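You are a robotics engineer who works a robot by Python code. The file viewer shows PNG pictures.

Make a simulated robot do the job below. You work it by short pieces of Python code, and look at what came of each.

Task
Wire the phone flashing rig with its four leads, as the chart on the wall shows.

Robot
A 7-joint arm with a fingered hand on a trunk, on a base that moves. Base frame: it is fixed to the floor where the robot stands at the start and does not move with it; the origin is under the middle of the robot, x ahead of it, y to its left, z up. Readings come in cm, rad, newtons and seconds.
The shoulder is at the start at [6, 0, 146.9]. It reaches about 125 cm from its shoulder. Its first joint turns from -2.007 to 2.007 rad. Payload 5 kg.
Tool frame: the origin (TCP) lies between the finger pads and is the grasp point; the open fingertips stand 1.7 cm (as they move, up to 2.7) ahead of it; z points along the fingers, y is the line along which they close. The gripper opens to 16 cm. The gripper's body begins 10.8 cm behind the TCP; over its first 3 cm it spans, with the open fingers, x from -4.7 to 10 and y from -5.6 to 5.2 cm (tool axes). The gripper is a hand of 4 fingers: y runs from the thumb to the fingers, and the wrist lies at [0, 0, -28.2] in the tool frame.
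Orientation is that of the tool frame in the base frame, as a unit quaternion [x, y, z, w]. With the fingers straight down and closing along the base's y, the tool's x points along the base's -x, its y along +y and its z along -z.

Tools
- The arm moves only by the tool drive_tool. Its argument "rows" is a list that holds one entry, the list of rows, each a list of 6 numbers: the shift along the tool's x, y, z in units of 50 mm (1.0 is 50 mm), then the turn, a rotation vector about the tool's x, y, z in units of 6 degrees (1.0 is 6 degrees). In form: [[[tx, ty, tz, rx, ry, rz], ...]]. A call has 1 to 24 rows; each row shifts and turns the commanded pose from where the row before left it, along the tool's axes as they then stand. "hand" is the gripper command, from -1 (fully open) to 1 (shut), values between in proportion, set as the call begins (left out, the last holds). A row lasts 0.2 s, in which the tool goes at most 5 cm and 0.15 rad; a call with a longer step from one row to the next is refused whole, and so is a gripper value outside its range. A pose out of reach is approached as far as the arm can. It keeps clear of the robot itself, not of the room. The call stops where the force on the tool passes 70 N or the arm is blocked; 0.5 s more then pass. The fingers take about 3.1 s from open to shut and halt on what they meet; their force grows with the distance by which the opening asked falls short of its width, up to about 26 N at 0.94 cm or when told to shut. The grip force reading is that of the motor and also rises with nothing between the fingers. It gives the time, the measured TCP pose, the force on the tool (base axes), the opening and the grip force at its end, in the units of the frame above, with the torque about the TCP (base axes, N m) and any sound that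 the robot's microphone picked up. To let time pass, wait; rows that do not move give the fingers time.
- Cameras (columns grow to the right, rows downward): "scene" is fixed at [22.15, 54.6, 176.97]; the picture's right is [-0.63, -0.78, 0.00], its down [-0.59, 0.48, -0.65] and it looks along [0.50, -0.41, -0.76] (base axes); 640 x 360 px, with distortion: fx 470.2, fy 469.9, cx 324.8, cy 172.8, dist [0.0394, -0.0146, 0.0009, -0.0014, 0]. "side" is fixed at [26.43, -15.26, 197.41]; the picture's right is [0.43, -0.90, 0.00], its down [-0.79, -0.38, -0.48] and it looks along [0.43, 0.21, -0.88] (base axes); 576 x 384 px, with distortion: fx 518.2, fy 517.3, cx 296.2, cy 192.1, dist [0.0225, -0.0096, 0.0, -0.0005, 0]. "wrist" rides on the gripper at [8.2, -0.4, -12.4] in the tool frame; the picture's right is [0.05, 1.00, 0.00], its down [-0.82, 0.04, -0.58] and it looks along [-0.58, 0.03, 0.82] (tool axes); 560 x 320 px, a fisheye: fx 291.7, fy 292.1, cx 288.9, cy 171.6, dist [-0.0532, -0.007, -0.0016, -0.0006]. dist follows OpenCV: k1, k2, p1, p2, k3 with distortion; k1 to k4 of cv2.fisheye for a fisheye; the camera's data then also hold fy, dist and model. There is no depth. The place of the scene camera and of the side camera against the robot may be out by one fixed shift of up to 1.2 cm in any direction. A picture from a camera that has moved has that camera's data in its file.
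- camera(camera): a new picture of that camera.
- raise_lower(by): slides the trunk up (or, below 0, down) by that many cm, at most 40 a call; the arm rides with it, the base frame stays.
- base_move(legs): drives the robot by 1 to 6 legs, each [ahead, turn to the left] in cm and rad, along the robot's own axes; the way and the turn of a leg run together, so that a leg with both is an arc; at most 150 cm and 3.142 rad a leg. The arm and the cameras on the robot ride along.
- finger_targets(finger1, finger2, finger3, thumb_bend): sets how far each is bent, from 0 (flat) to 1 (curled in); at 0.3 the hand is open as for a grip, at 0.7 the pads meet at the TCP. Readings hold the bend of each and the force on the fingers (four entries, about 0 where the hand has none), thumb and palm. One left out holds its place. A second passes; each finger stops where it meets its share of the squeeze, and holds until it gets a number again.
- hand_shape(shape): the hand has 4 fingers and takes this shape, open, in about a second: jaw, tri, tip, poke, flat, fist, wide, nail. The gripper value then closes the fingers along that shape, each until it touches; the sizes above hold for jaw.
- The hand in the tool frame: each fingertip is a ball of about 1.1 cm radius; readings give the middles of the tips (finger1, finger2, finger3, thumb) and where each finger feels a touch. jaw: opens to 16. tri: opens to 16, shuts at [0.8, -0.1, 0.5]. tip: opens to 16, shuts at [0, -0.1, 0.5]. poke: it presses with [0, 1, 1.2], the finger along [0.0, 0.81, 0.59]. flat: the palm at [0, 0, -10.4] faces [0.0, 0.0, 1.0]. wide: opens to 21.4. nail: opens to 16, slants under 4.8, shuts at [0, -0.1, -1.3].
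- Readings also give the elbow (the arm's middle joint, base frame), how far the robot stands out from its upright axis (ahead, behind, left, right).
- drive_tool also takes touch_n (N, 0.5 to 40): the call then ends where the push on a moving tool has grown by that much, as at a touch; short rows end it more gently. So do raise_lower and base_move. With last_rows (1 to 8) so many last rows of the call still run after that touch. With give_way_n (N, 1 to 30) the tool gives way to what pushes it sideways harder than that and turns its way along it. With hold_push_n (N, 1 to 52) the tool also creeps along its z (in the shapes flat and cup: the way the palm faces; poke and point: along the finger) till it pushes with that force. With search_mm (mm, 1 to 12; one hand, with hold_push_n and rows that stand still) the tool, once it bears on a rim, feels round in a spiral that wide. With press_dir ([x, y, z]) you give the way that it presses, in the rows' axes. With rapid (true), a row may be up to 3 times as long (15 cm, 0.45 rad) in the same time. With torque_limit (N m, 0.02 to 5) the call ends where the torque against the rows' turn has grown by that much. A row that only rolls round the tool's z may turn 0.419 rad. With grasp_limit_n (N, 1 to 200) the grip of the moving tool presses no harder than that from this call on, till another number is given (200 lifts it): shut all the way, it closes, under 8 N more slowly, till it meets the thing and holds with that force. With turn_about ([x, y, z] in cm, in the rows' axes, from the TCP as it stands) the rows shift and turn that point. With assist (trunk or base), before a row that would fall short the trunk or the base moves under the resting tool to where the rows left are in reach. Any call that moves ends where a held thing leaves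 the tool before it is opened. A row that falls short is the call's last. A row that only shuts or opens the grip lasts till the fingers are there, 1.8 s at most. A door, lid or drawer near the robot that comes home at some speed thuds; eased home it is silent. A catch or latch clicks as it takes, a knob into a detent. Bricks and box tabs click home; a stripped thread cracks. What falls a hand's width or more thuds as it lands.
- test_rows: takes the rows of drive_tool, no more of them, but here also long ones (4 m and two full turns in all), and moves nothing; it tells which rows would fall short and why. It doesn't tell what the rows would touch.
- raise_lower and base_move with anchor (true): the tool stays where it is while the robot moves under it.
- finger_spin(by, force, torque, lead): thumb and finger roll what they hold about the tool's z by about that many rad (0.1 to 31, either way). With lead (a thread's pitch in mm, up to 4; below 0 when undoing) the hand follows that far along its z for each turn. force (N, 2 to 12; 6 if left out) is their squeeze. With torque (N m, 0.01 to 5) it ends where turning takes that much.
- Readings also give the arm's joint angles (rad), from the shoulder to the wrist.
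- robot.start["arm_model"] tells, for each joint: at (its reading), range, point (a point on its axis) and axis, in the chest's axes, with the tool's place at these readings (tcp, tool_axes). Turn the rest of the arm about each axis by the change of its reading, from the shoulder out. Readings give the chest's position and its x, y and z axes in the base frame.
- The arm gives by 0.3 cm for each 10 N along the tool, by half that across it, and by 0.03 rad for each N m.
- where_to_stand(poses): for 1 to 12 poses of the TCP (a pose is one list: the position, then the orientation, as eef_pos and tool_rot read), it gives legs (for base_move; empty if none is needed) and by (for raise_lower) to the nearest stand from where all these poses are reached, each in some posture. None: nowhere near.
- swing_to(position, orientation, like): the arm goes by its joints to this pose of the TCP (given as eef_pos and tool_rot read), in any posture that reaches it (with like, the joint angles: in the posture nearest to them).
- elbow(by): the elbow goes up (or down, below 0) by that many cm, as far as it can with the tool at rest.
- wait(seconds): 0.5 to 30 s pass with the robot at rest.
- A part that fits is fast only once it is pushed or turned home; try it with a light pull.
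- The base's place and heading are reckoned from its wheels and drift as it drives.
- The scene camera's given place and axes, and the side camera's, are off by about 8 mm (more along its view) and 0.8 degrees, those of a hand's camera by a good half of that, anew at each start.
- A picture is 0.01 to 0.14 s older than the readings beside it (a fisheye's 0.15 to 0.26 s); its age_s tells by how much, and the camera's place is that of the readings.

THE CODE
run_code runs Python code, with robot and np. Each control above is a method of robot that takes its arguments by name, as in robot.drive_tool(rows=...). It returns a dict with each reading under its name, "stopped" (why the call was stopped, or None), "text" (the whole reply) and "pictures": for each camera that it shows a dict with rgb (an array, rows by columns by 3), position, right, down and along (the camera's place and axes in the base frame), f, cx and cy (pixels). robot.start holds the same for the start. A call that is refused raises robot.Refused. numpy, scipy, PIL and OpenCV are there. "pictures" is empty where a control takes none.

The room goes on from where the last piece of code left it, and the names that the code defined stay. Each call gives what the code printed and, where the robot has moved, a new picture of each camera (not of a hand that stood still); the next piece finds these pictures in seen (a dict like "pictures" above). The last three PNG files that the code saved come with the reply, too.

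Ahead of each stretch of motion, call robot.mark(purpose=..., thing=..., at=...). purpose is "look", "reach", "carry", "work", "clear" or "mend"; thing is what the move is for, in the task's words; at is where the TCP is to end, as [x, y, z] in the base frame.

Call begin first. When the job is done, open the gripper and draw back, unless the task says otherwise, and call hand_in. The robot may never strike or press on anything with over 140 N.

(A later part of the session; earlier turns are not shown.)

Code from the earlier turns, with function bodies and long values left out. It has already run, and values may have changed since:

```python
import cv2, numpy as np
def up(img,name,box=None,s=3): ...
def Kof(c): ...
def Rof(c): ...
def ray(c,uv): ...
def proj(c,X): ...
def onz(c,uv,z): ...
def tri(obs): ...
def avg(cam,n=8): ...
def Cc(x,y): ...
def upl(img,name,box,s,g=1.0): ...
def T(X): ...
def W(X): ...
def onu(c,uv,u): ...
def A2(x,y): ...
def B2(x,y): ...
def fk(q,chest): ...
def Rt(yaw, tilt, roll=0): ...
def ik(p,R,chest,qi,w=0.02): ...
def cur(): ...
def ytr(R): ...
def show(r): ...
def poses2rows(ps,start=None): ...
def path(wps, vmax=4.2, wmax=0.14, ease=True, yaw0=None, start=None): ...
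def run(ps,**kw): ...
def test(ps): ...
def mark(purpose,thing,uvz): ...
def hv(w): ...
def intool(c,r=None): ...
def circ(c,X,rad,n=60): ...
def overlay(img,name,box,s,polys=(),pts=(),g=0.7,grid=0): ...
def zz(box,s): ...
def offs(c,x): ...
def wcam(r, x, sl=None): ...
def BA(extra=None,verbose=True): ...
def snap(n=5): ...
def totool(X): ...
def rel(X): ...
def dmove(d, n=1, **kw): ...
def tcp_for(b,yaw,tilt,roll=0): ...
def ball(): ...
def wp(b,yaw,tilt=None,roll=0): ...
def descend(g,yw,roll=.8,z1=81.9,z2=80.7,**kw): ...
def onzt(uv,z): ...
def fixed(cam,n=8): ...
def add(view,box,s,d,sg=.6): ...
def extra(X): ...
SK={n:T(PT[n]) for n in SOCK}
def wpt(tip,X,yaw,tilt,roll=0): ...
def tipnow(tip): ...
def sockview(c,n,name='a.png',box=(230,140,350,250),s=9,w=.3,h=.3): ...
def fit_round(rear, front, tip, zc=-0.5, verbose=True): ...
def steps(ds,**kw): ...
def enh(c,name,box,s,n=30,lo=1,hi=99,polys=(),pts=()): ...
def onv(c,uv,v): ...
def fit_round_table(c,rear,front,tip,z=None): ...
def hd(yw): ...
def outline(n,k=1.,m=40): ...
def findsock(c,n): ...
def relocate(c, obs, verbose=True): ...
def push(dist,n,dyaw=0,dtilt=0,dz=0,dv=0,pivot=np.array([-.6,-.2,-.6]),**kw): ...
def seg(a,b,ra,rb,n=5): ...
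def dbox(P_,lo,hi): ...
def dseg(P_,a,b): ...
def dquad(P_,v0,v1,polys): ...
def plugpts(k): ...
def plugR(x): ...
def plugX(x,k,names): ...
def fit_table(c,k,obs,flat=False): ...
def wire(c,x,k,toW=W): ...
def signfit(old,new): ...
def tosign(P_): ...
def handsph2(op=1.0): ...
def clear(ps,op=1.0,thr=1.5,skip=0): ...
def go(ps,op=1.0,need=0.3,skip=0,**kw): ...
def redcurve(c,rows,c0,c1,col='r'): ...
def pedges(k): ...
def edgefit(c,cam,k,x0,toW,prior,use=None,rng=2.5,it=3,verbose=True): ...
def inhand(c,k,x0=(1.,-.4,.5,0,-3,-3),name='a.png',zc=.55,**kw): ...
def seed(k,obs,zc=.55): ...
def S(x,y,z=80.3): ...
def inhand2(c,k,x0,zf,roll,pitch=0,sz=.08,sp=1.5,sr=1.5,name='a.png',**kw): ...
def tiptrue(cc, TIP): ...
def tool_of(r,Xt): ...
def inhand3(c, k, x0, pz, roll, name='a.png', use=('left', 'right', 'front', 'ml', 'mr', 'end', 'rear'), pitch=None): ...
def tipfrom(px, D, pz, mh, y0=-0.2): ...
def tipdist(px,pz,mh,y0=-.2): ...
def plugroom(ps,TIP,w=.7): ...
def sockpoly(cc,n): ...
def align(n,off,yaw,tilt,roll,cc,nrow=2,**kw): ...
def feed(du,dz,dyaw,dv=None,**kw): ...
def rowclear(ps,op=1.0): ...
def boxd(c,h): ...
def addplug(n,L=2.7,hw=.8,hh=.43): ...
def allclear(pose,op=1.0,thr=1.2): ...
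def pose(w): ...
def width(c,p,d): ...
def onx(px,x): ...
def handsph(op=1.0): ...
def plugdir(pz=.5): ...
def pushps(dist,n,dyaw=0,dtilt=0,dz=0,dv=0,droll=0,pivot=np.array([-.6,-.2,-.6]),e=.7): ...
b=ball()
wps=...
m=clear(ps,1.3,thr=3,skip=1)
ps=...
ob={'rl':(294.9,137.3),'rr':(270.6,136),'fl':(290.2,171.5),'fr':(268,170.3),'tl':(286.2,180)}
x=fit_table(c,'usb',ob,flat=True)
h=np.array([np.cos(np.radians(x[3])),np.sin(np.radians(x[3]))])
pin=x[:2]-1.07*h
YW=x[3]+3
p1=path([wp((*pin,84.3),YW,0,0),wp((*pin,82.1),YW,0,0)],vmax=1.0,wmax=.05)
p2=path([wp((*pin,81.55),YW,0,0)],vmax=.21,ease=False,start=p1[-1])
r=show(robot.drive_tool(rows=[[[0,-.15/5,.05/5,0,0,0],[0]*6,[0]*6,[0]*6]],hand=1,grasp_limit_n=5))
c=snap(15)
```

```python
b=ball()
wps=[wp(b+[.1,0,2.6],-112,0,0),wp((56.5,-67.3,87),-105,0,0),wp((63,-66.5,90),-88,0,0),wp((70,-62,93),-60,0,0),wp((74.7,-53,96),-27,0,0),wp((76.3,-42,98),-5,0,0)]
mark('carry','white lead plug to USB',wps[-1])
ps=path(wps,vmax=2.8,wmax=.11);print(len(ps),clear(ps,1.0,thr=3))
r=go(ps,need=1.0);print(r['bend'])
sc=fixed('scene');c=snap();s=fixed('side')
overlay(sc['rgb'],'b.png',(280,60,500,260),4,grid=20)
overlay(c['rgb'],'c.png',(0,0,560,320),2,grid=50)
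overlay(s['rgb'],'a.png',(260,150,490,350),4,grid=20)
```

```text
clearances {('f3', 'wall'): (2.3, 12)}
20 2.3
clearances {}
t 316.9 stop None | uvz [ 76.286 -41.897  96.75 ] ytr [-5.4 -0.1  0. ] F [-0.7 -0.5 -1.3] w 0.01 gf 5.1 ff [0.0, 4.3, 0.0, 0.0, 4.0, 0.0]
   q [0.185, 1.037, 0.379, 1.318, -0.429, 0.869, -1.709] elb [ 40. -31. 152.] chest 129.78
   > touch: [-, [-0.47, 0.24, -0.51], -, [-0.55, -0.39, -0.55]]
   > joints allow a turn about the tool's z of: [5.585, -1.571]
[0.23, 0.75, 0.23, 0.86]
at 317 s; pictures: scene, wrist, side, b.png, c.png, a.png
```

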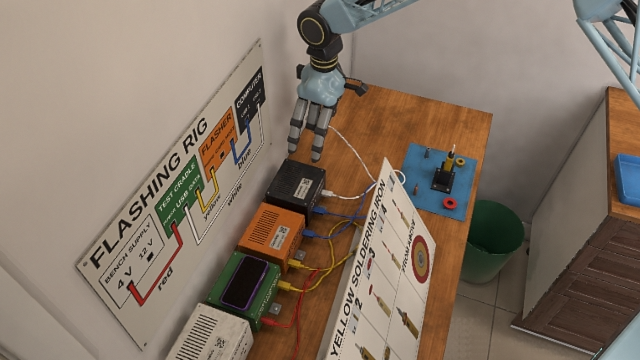

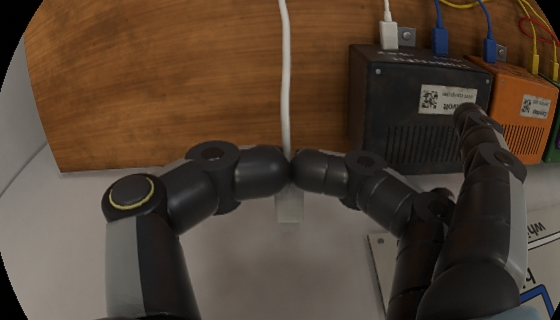

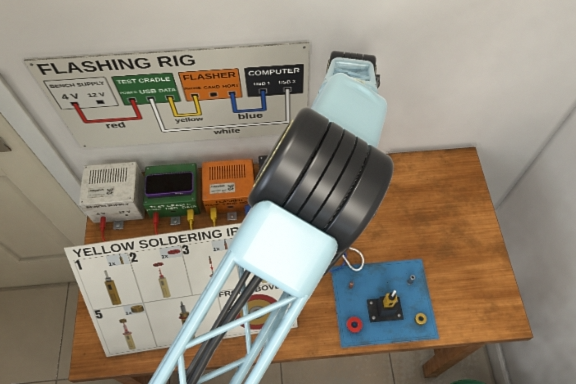

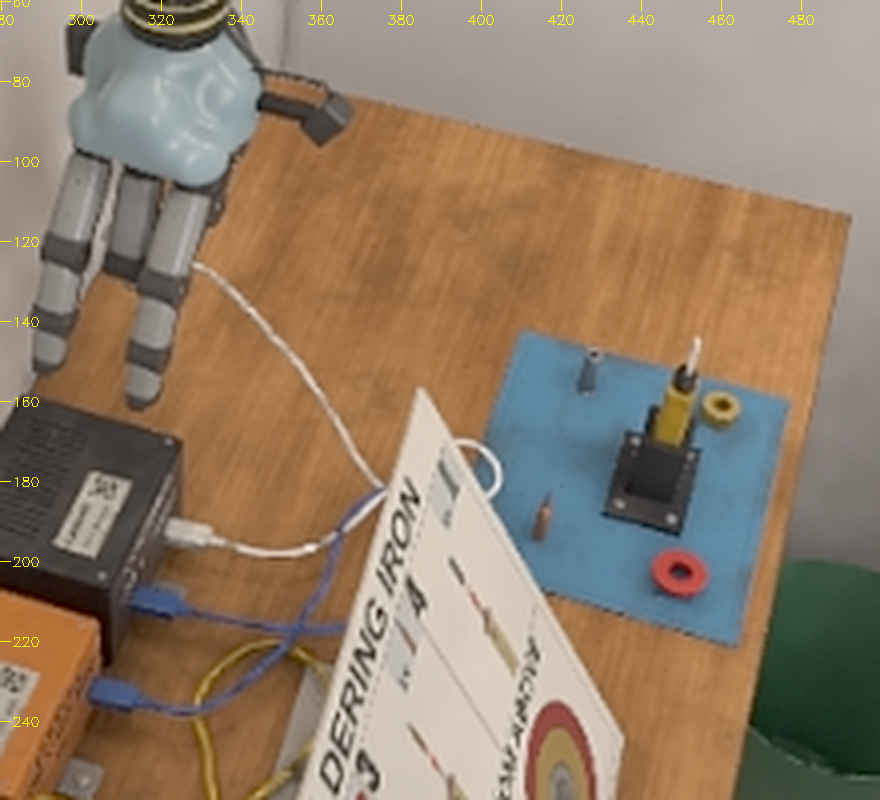

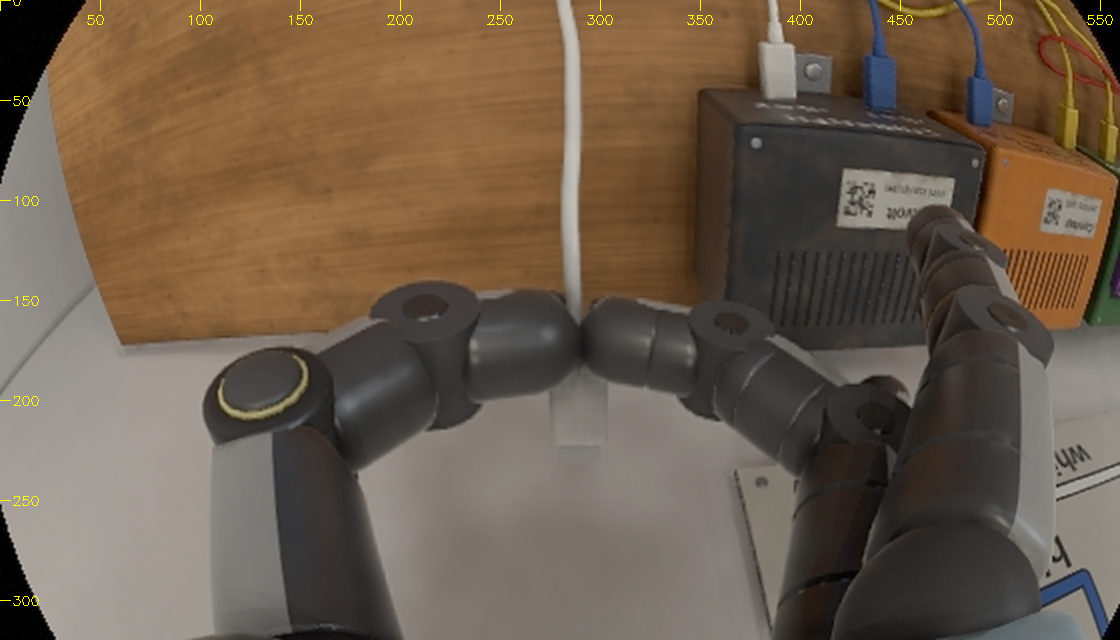

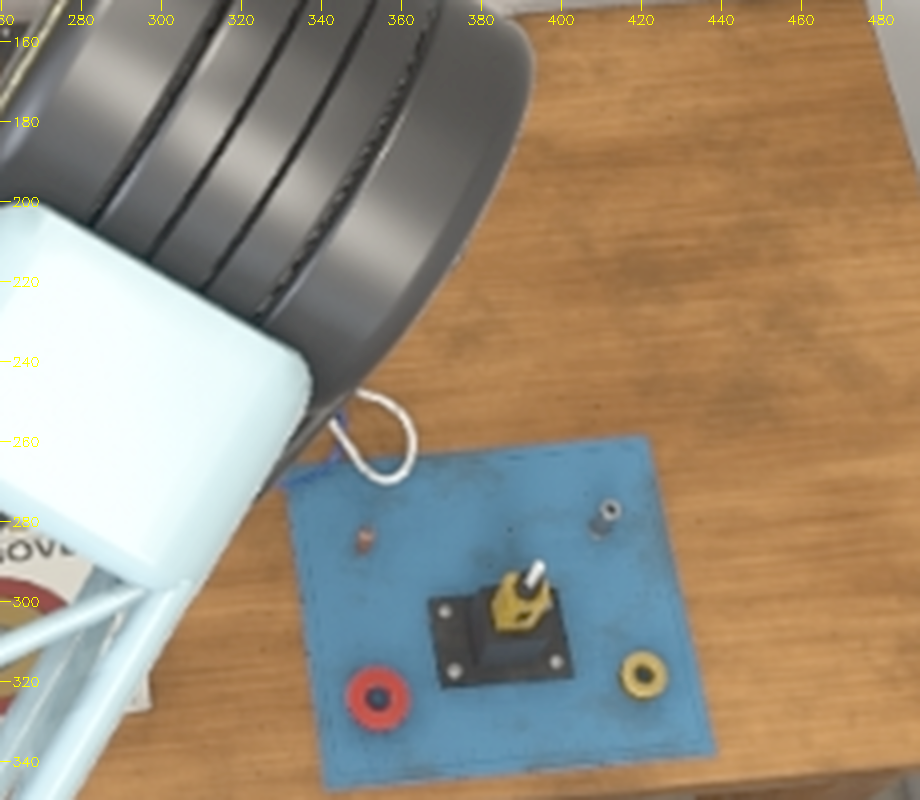

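```python
wps=[wp((75,-29,97),3,-1,0),wp((72.3,-15,95.3),6,-2,0)]
mark('carry','white lead plug to USB',wps[-1])
ps=path(wps,vmax=2.2,wmax=.1);print(len(ps),clear(ps,1.0,thr=3))
r=go(ps,need=1.0);print(r['bend'])
sc=fixed('scene');c=snap();s=fixed('side')
overlay(sc['rgb'],'b.png',(260,100,480,320),4,grid=20)
overlay(c['rgb'],'c.png',(0,0,560,320),2,grid=50)
overlay(s['rgb'],'a.png',(260,170,420,320),6,grid=20)
```

```text
clearances {}
14 3
clearances {}
t 320.2 stop None | uvz [ 72.165 -14.958  94.11 ] ytr [ 6.4 -2.   0.1] F [ 0.2 -0.1 -0.1] w 0.01 gf 5.2 ff [0.0, 4.2, 0.0, 0.0, 4.4, 0.0]
   q [-0.094, 0.904, 0.368, 1.717, -0.503, 0.651, -1.466] elb [ 44. -20. 158.] chest 129.78
   > touch: [-, [-0.54, 0.16, -0.49], -, [-0.4, -0.33, -0.46]]
   > joints allow a turn about the tool's z of: [5.585, -1.92]
[0.23, 0.75, 0.23, 0.86]
at 320 s; pictures: scene, wrist, side, b.png, c.png, a.png
```

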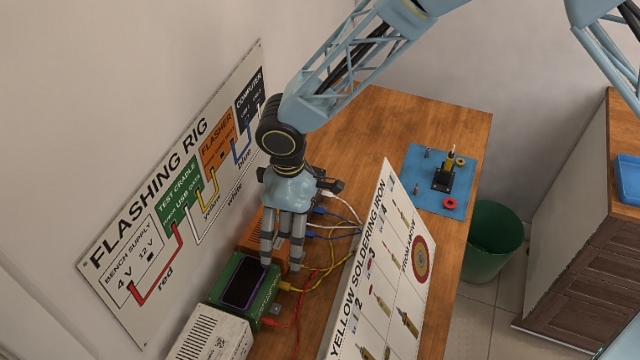

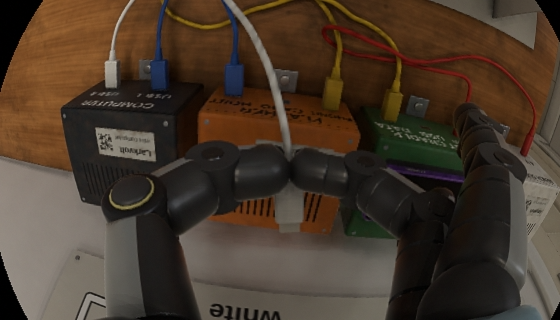

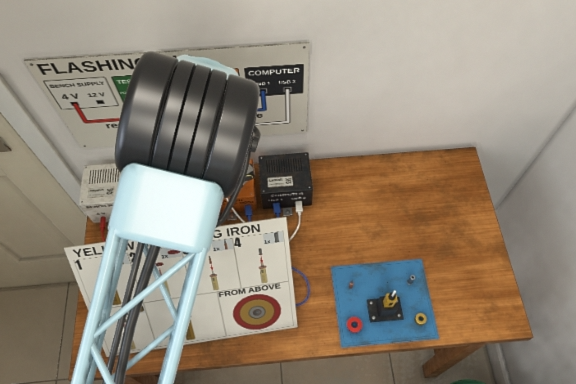

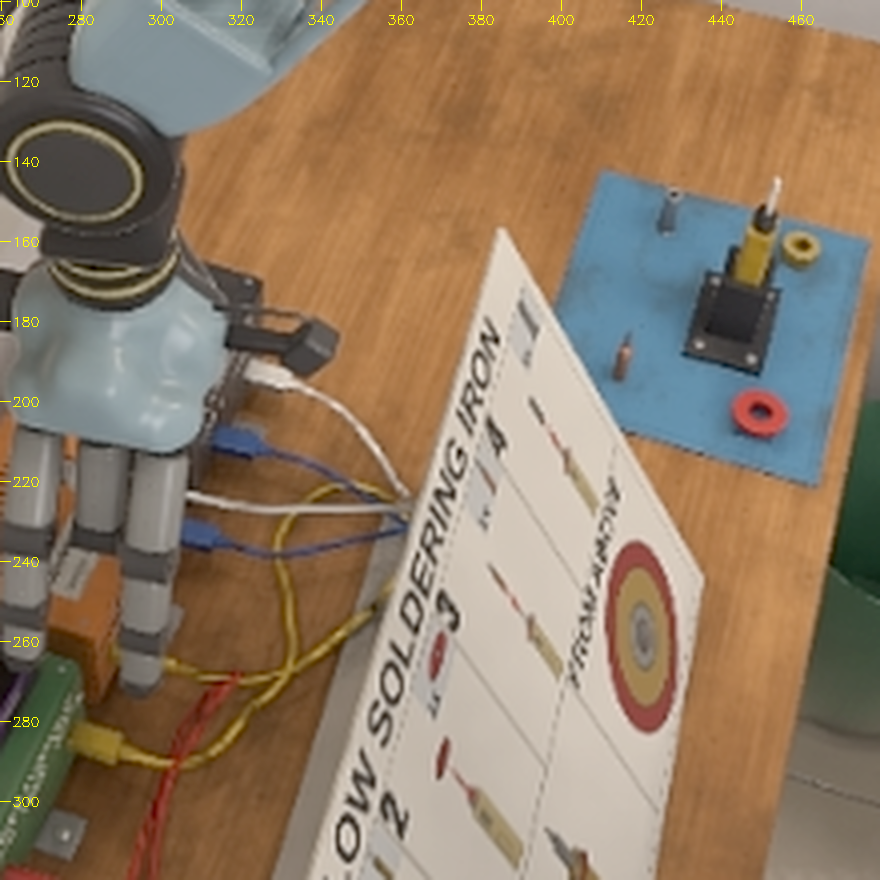

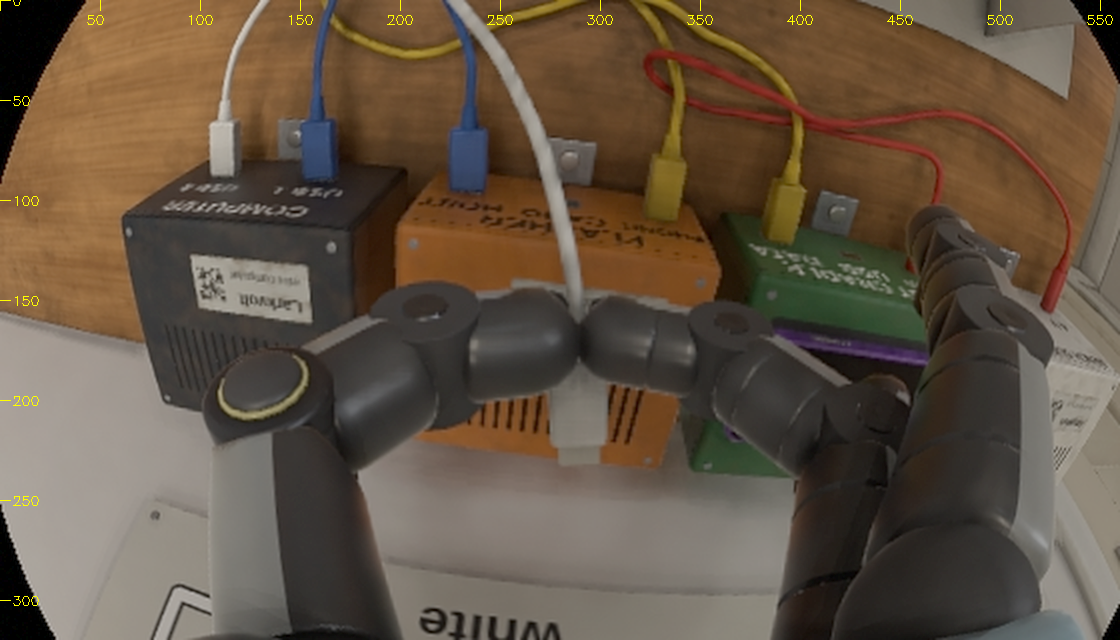

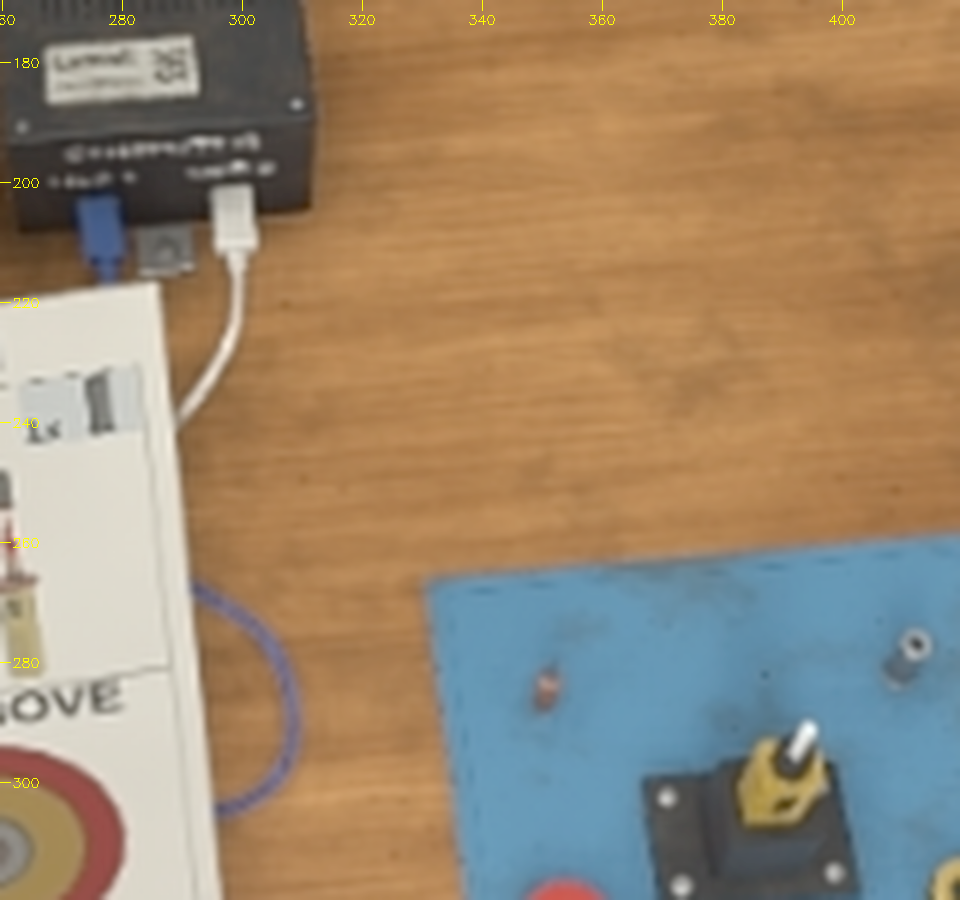

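```python
S_before=fixed('side',20);C_before=fixed('scene',20)
enh('wrist','a.png',(265,175,315,245),12,n=30)
D=4.82;TIP,pit=tipfrom((289.3,232.3),D,.55,.225);print(TIP,pit)
pre=wpt(TIP,SK['USB']+[-.8,0,.4],0,-3.5,0);print(np.round(pre,2))
wps=[wp((71.8,-6.5,94.8),6,-3,0),wp((69.5,-2.2,94.2),5,-3.5,0),wp((67.5,-1.8,91.5),3,-3.5,0),wp((67.15,-1.7,87.5),1,-3.5,0),pre]
ps=path(wps,vmax=1.9,wmax=.1)
print(len(ps));clear(ps,1.0,thr=3);plugroom(ps,TIP);test(ps)
print(allclear(ps[-1],.3,1.2))
```

```text
[-4.792  0.213 -0.759] 2.486444458936593
[67.2  -1.71 83.24  0.   -3.5   0.  ]
14
clearances {('f3', 'white box'): (0.9, 13), ('cam', 'sign'): (1.9, 8), ('f3', 'green box'): (1.5, 13), ('f2', 'plug POWER'): (0.9, 13), ('th', 'plug DATA'): (0.7, 13), ('f3', 'plug 4V'): (2.8, 13)}
plug room [6.1, 6.0, 5.3, 4.8, 4.6, 4.5, 4.4, 4.1, 3.4, 2.1, 0.9, 0.9, 0.9, 0.8]
14 rows
every row is in reach
fingertips at the last pose, as now bent (base frame): [[51.1, 39.8, 83.0], [58.3, 33.6, 84.2], [56.2, 42.9, 82.6], [59.5, 31.7, 84.4]]
{('f2', 'plug POWER'): 0.98, ('th', 'plug DATA'): 0.79, ('f3', 'white box'): 0.94}
at 320 s; pictures: scene, wrist, side, a.png
```

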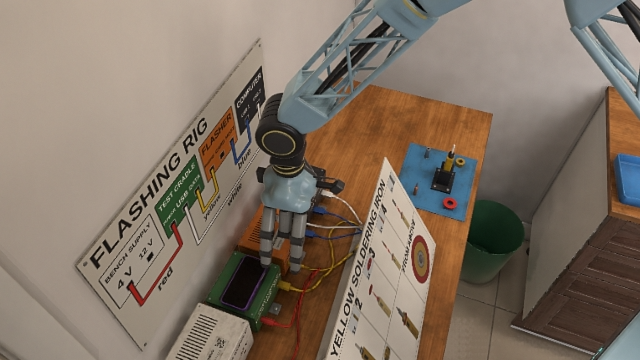

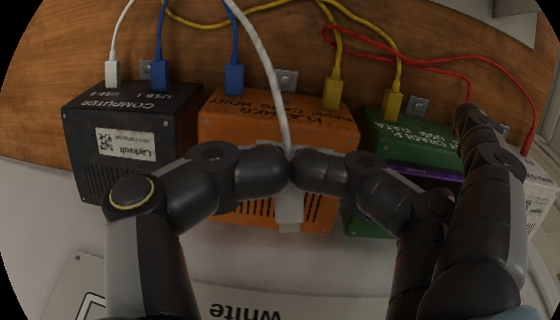

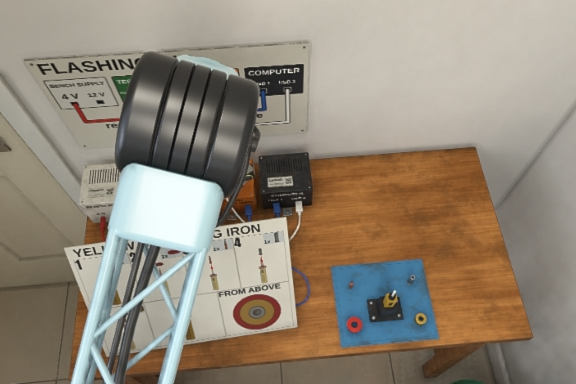

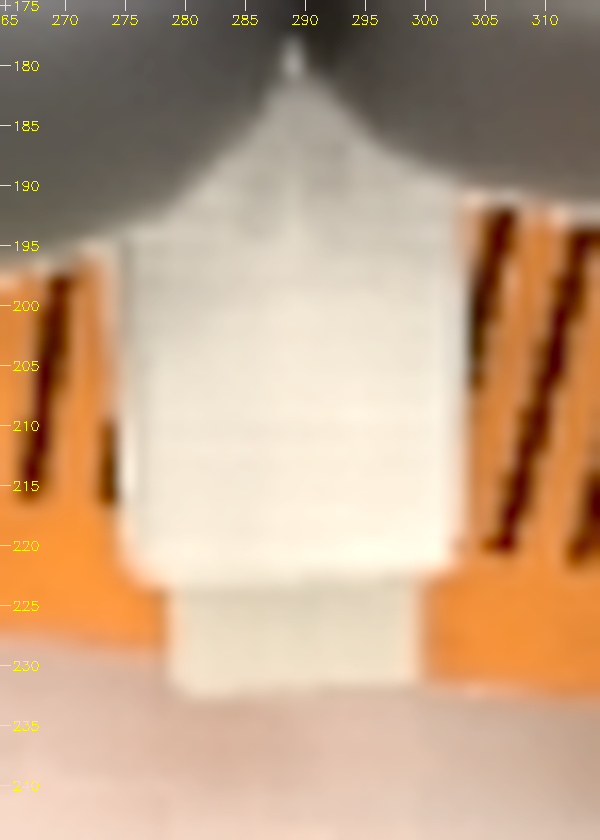

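```python
mark('carry','white lead plug to USB',pre)
r=run(ps[:8],touch_n=2.5);print(r['bend'])
sc=fixed('scene',20);c=snap();s=fixed('side',20)
overlay(sc['rgb'],'b.png',(260,130,460,330),4,grid=20)
overlay(c['rgb'],'c.png',(0,0,560,320),2,grid=50)
overlay(s['rgb'],'a.png',(230,180,390,340),6,grid=20)
def shift(a,b,box):
    g=lambda im:cv2.cvtColor(im[box[1]:box[3],box[0]:box[2]],cv2.COLOR_RGB2GRAY).astype(np.float32)
    w=cv2.createHanningWindow((box[2]-box[0],box[3]-box[1]),cv2.CV_32F)
    return np.round(cv2.phaseCorrelate(g(a),g(b),w)[0],2)
print('sign shift px',shift(S_before['rgb'],s['rgb'],(232,280,296,330)),shift(C_before['rgb'],sc['rgb'],(385,200,430,290)))
```

```text
t 326.1 stop None | uvz [69.272 -1.954 92.61 ] ytr [ 4.9 -3.3 -0.4] F [-0.6  0.2  0.1] w 0.01 gf 5.0 ff [0.0, 4.4, 0.0, 0.1, 4.5, 0.1]
   q [-0.3, 0.883, 0.337, 1.806, -0.496, 0.599, -1.236] elb [ 45. -11. 158.] chest 129.78
   > touch: [-, [-0.48, 0.17, -0.47], -, [-0.44, -0.38, -0.43]]
   > joints allow a turn about the tool's z of: [5.411, -2.269]
[0.23, 0.75, 0.23, 0.86]
sign shift px [0.01 0.01] [ 0.49 -0.02]
at 326 s; pictures: scene, wrist, side, b.png, c.png, a.png
```

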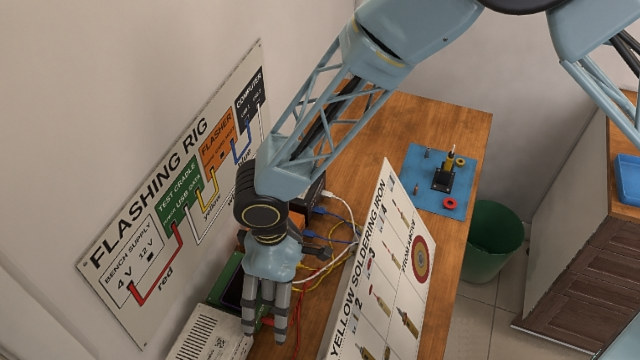

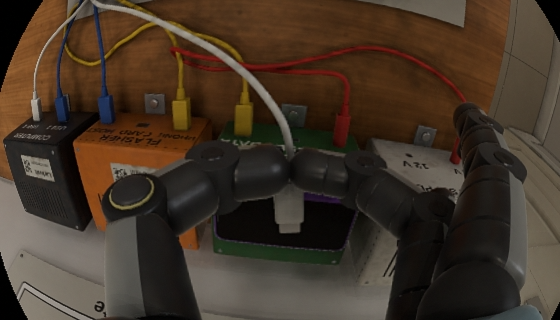

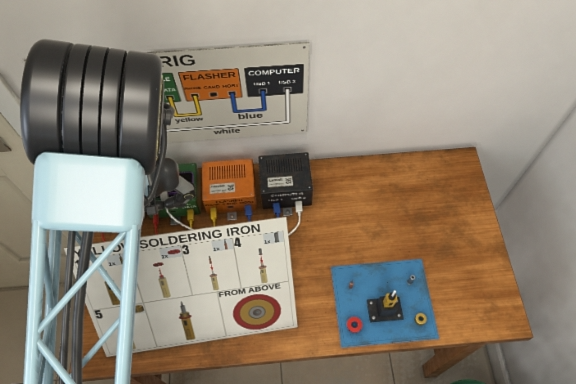

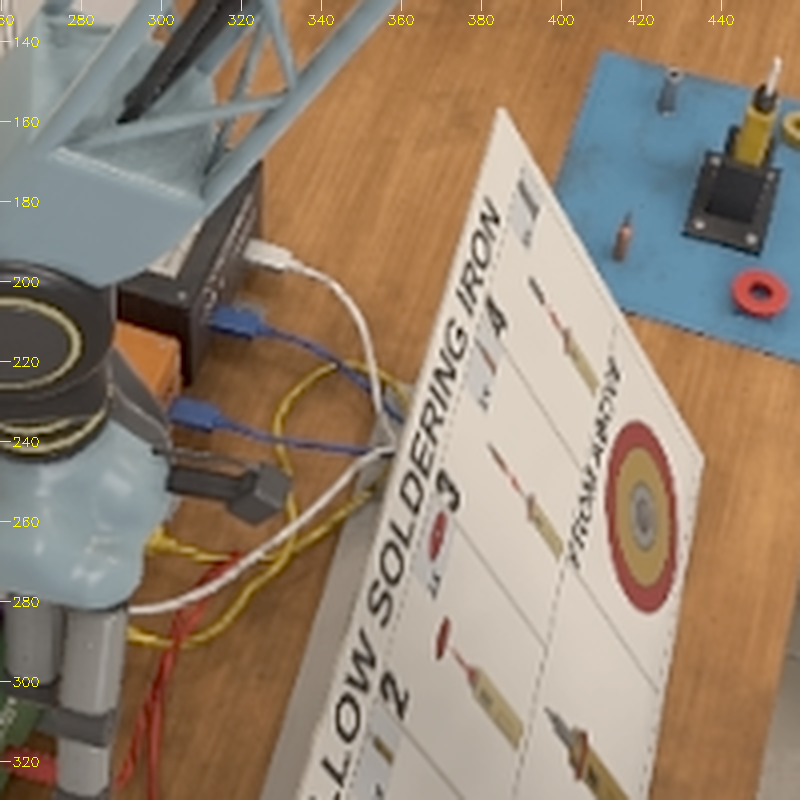

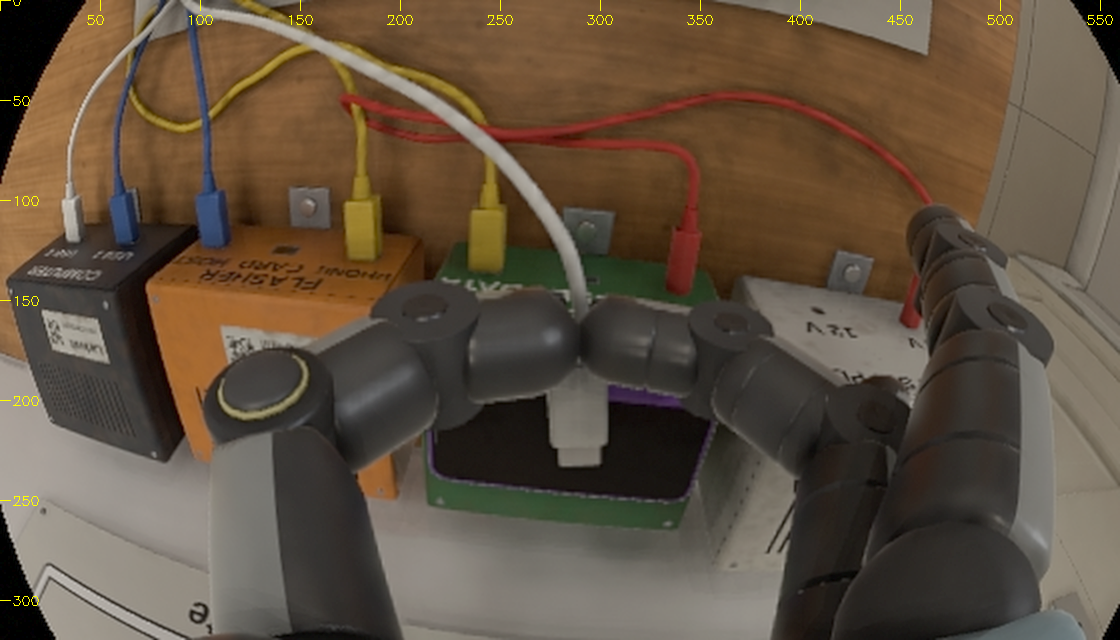

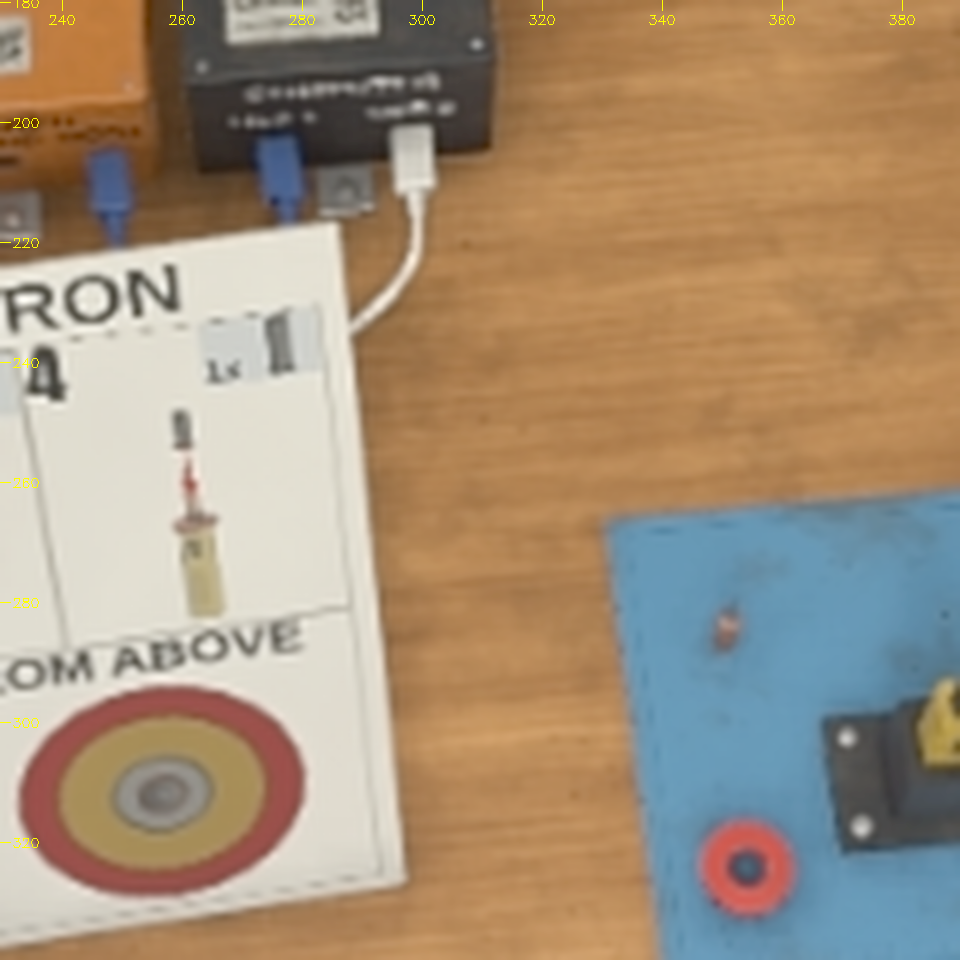

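```python
TIP,pit=tipfrom((289.3,232.7),D,.55,.225);print(TIP,pit)
pre=wpt(TIP,SK['USB']+[-.8,0,.4],0,-3.5,0)
wps=[wp((67.5,-1.8,91.5),3,-3.5,0),wp((67.15,-1.7,87.5),1,-3.5,0),pre]
ps=path(wps,vmax=1.7,wmax=.1);plugroom(ps,TIP)
r=go(ps,need=.5);print(r['bend'])
c=snap(20)
overlay(c['rgb'],'c.png',(0,0,560,320),2,grid=50)
enh('wrist','a.png',(268,210,308,245),24,n=30,polys=[sockpoly(c,'USB')])
```

```text
[-4.791  0.213 -0.795] 2.9198904148802933
plug room [3.7, 3.1, 1.6, 0.9, 0.9, 0.9, 0.8]
clearances {('f3', 'white box'): (0.9, 0), ('th', 'plug DATA'): (0.6, 6), ('f2', 'plug POWER'): (0.9, 6), ('f3', 'green box'): (1.5, 6)}
t 328.0 stop None | uvz [67.355 -1.541 83.1  ] ytr [-0.1 -3.8  0.2] F [-1.   0.3 -0.2] w 0.01 gf 5.3 ff [0.0, 4.4, 0.0, 0.1, 4.6, 0.0]
   q [-0.353, 1.021, 0.257, 1.801, -0.513, 0.454, -1.131] elb [ 49. -10. 152.] chest 129.78
   > touch: [-, [-0.52, 0.2, -0.44], -, [-0.44, -0.4, -0.46]]
   > joints allow a turn about the tool's z of: [5.411, -2.269]
[0.23, 0.75, 0.23, 0.86]
at 328 s; pictures: scene, wrist, side, c.png, a.png
```

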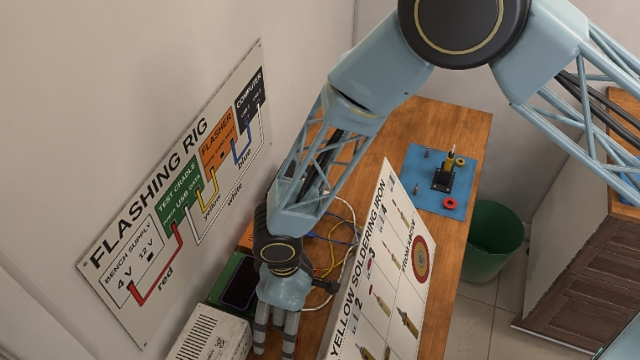

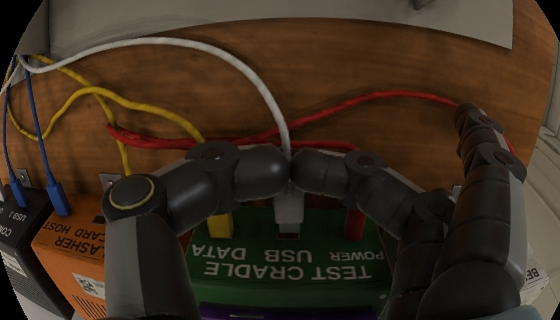

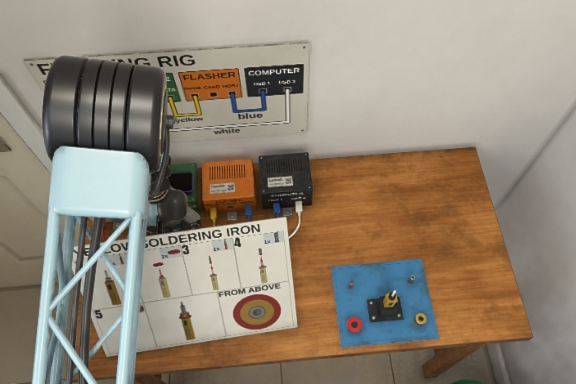

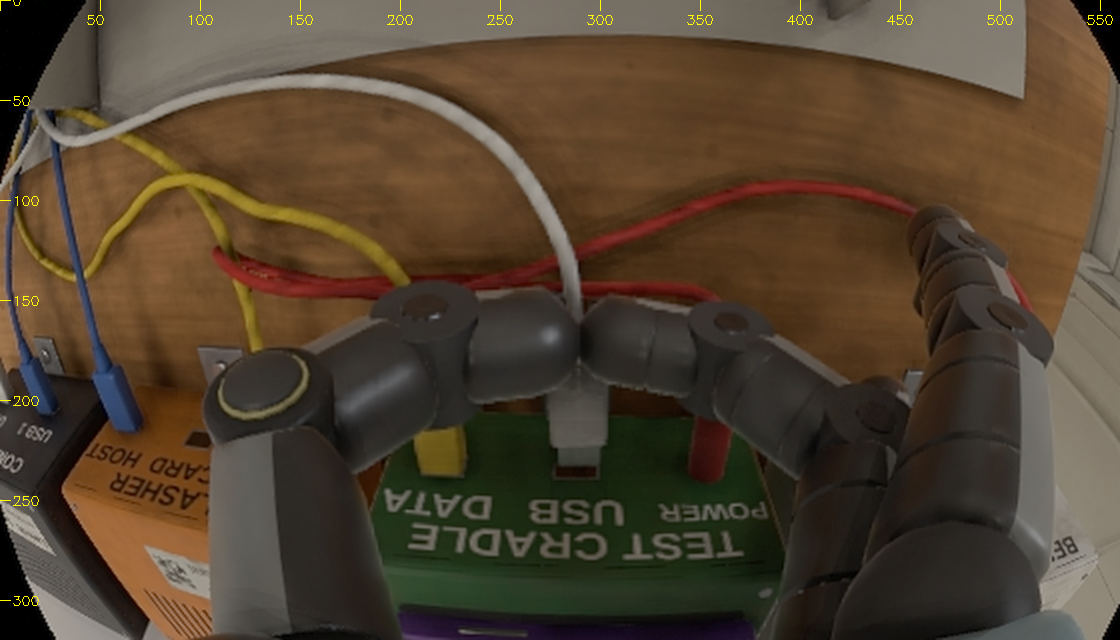

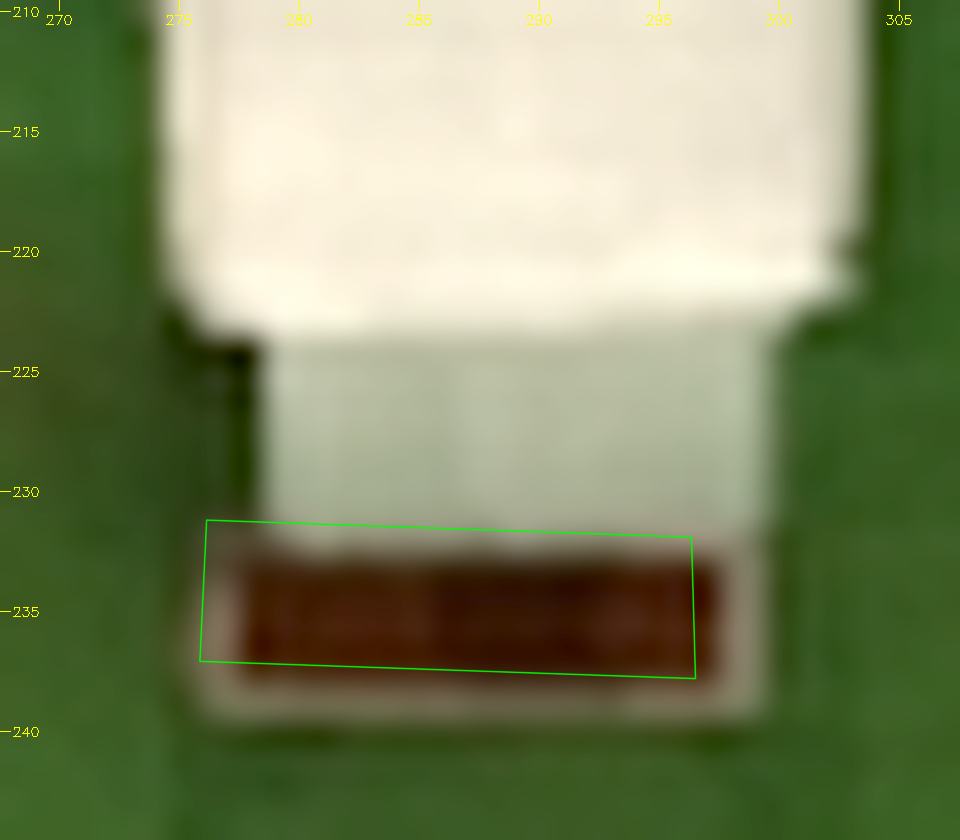

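```python
TIP,pit=tipfrom((289.1,232.7),D,.55,.225);print(TIP,pit)
print(findsock(c,'USB'))
sh,cc=relocate(c,{'USB':np.array([287.5,235.3])})
print(tiptrue(cc,TIP)-SK['USB'], tipnow(TIP)-SK['USB']);plugdir(.55)
for yaw in(-1,0,1):
  for tilt in(-3.5,-5):
    print(yaw,tilt,allclear(pose(wpt(TIP,SK['USB']+[0,0,0],yaw,tilt,.3)),.3,.8),allclear(pose(wpt(TIP,SK['USB']+[.35,0,0],yaw+2,tilt,.3)),.3,.8))
```

```text
[-4.792  0.201 -0.795] 2.9154562245109155
(array([287.382, 235.251]), np.float64(0.7629545521435097))
shift [-0.026 -0.064 -0.027 -0.053  0.008 -0.039] res [[-0.0, -0.0]]
[-0.673  0.071  0.243] [-0.64   0.152  0.278]
plug yaw,pitch 4.1 -0.8
-1 -3.5 {('f2', 'plug POWER'): 0.25, ('th', 'plug DATA'): 0.04, ('f3', 'white box'): 0.01, ('f3', 'green box'): 0.67} {('f2', 'plug POWER'): 0.25, ('th', 'plug DATA'): -0.08, ('f3', 'white box'): -0.08, ('f3', 'green box'): 0.57}
-1 -5 {('f2', 'plug POWER'): 0.35, ('th', 'plug DATA'): 0.14, ('f3', 'white box'): -0.15, ('f3', 'green box'): 0.59} {('f2', 'plug POWER'): 0.37, ('th', 'plug DATA'): 0.04, ('f3', 'white box'): -0.23, ('f3', 'green box'): 0.5}
0 -3.5 {('f2', 'plug POWER'): 0.28, ('th', 'plug DATA'): 0.01, ('f3', 'white box'): 0.14, ('f3', 'green box'): 0.75} {('f2', 'plug POWER'): 0.29, ('th', 'plug DATA'): -0.08, ('f3', 'white box'): 0.06, ('f3', 'green box'): 0.65}
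0 -5 {('f2', 'plug POWER'): 0.39, ('th', 'plug DATA'): 0.11, ('f3', 'white box'): -0.02, ('f3', 'green box'): 0.66} {('f2', 'plug POWER'): 0.4, ('th', 'plug DATA'): 0.04, ('f3', 'white box'): -0.1, ('f3', 'green box'): 0.57}
1 -3.5 {('f2', 'plug POWER'): 0.33, ('th', 'plug DATA'): -0.01, ('f3', 'white box'): 0.27} {('f2', 'plug POWER'): 0.34, ('th', 'plug DATA'): -0.07, ('f3', 'white box'): 0.19, ('f3', 'green box'): 0.72}
1 -5 {('f2', 'plug POWER'): 0.43, ('th', 'plug DATA'): 0.09, ('f3', 'white box'): 0.12, ('f3', 'green box'): 0.74} {('f2', 'plug POWER'): 0.44, ('th', 'plug DATA'): 0.05, ('f3', 'white box'): 0.04, ('f3', 'green box'): 0.64}
at 328 s; pictures: none, as the robot has not moved
```

```python
mark('work','white lead plug into USB',SK['USB']+[-4,0,-.5])
d=np.array([-.3,0,.12])-(tiptrue(cc,TIP)-SK['USB'])
ps=path([wpt(TIP,tipnow(TIP)+d,-.3,-3.9,-.2)],vmax=.22,wmax=.04,ease=False)
print(allclear(ps[-1],.3,.8))
r=run(ps,touch_n=4)
c=snap(20)
print(findsock(c,'USB'),proj(c,W(SK['USB'])))
enh('wrist','a.png',(268,210,308,245),24,n=30)
```

```text
{('f2', 'plug POWER'): 0.48, ('th', 'plug DATA'): 0.33, ('f3', 'white box'): 0.33}
t 328.9 stop None | uvz [67.447 -1.758 83.1  ] ytr [-0.5 -3.6 -0.1] F [ 0.1  0.3 -0.9] w 0.01 gf 4.9 ff [0.0, 4.4, 0.0, 0.0, 4.7, 0.0]
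   q [-0.363, 1.023, 0.248, 1.794, -0.513, 0.454, -1.119] elb [ 49. -10. 152.] chest 129.78
   > touch: [-, [-0.5, 0.14, -0.55], -, [-0.45, -0.35, -0.51]]
   > joints allow a turn about the tool's z of: [5.411, -2.269]
(array([288.996, 233.877]), np.float64(0.685139983307864)) [290.41  233.389]
at 329 s; pictures: scene, wrist, side, a.png
```

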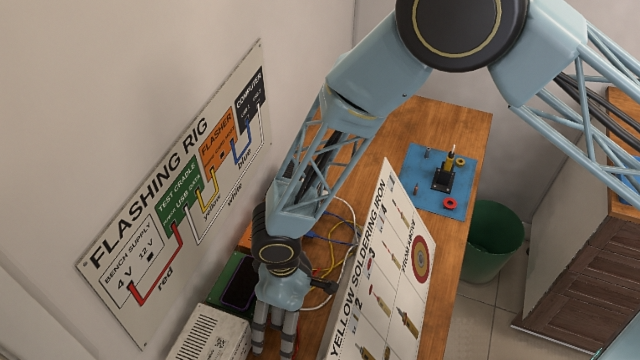

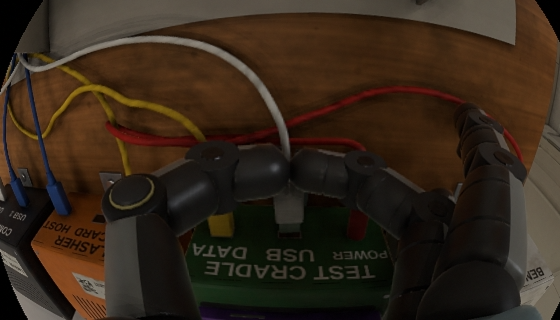

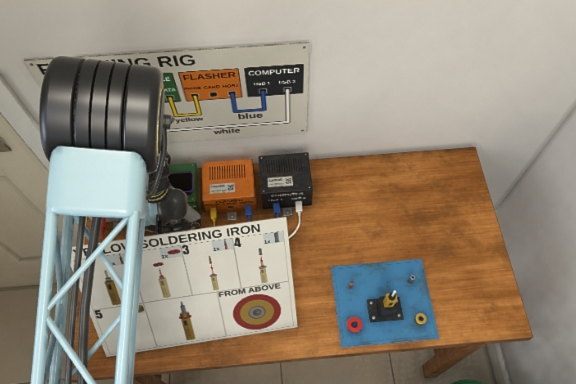

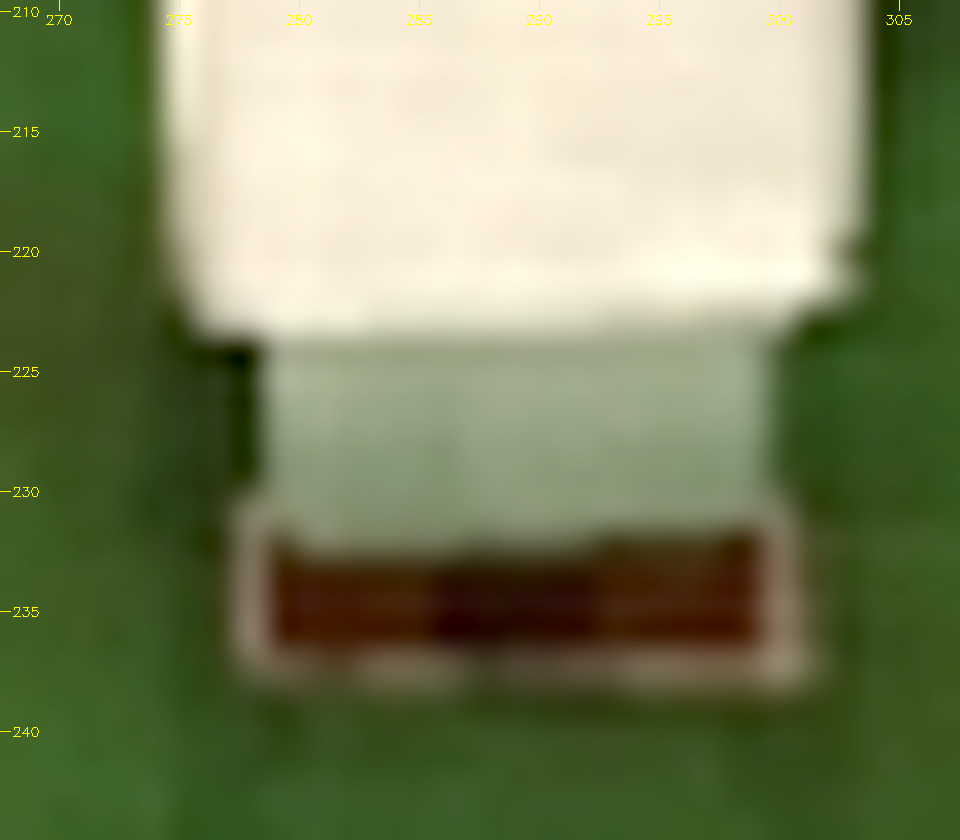

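```python
TIP,pit=tipfrom((289.1,232.4),D,.55,.225)
sh,cc=relocate(c,{'USB':np.array([289.0,233.85])})
print(tiptrue(cc,TIP)-SK['USB'], tipnow(TIP)-SK['USB'])
feed([.16,.30,.42,.53,.64,.75,.85],[-.04,-.1,-.15,-.18,-.19,-.19,-.19],[.1,.3,.5,.8,1.2,1.7,2.2],dv=[0,0,0,0,0,.02,.05],touch_n=5)
c=snap(20)
print(tipnow(TIP)-SK['USB'])
enh('wrist','a.png',(263,200,313,250),18,n=30,polys=[sockpoly(c,'USB')])
```

```text
shift [-0.019  0.066 -0.016  0.025  0.04   0.041] res [[0.0, -0.0]]
[-0.572 -0.017  0.243] [-0.548 -0.102  0.263]
clearances {('f2', 'plug POWER'): (0.3, 6), ('th', 'plug DATA'): (-0.2, 6), ('f3', 'white box'): (0.1, 6), ('f3', 'green box'): (0.7, 6)}
-0.2
t 330.8 stop None | uvz [68.184 -1.869 82.78 ] ytr [ 1.8 -3.8 -0.4] F [-2.4 -0.9 -0.7] w 0.01 gf 4.5 ff [0.0, 4.1, 0.1, 0.1, 3.9, 0.0]
   q [-0.356, 1.037, 0.26, 1.766, -0.527, 0.48, -1.155] elb [ 50. -10. 152.] chest 129.78
   > touch: [-, [-0.42, 0.11, -0.46], -, [-0.47, -0.41, -0.52]]
   > joints allow a turn about the tool's z of: [5.411, -2.269]
[ 0.18  -0.009 -0.078]
at 331 s; pictures: scene, wrist, side, a.png
```

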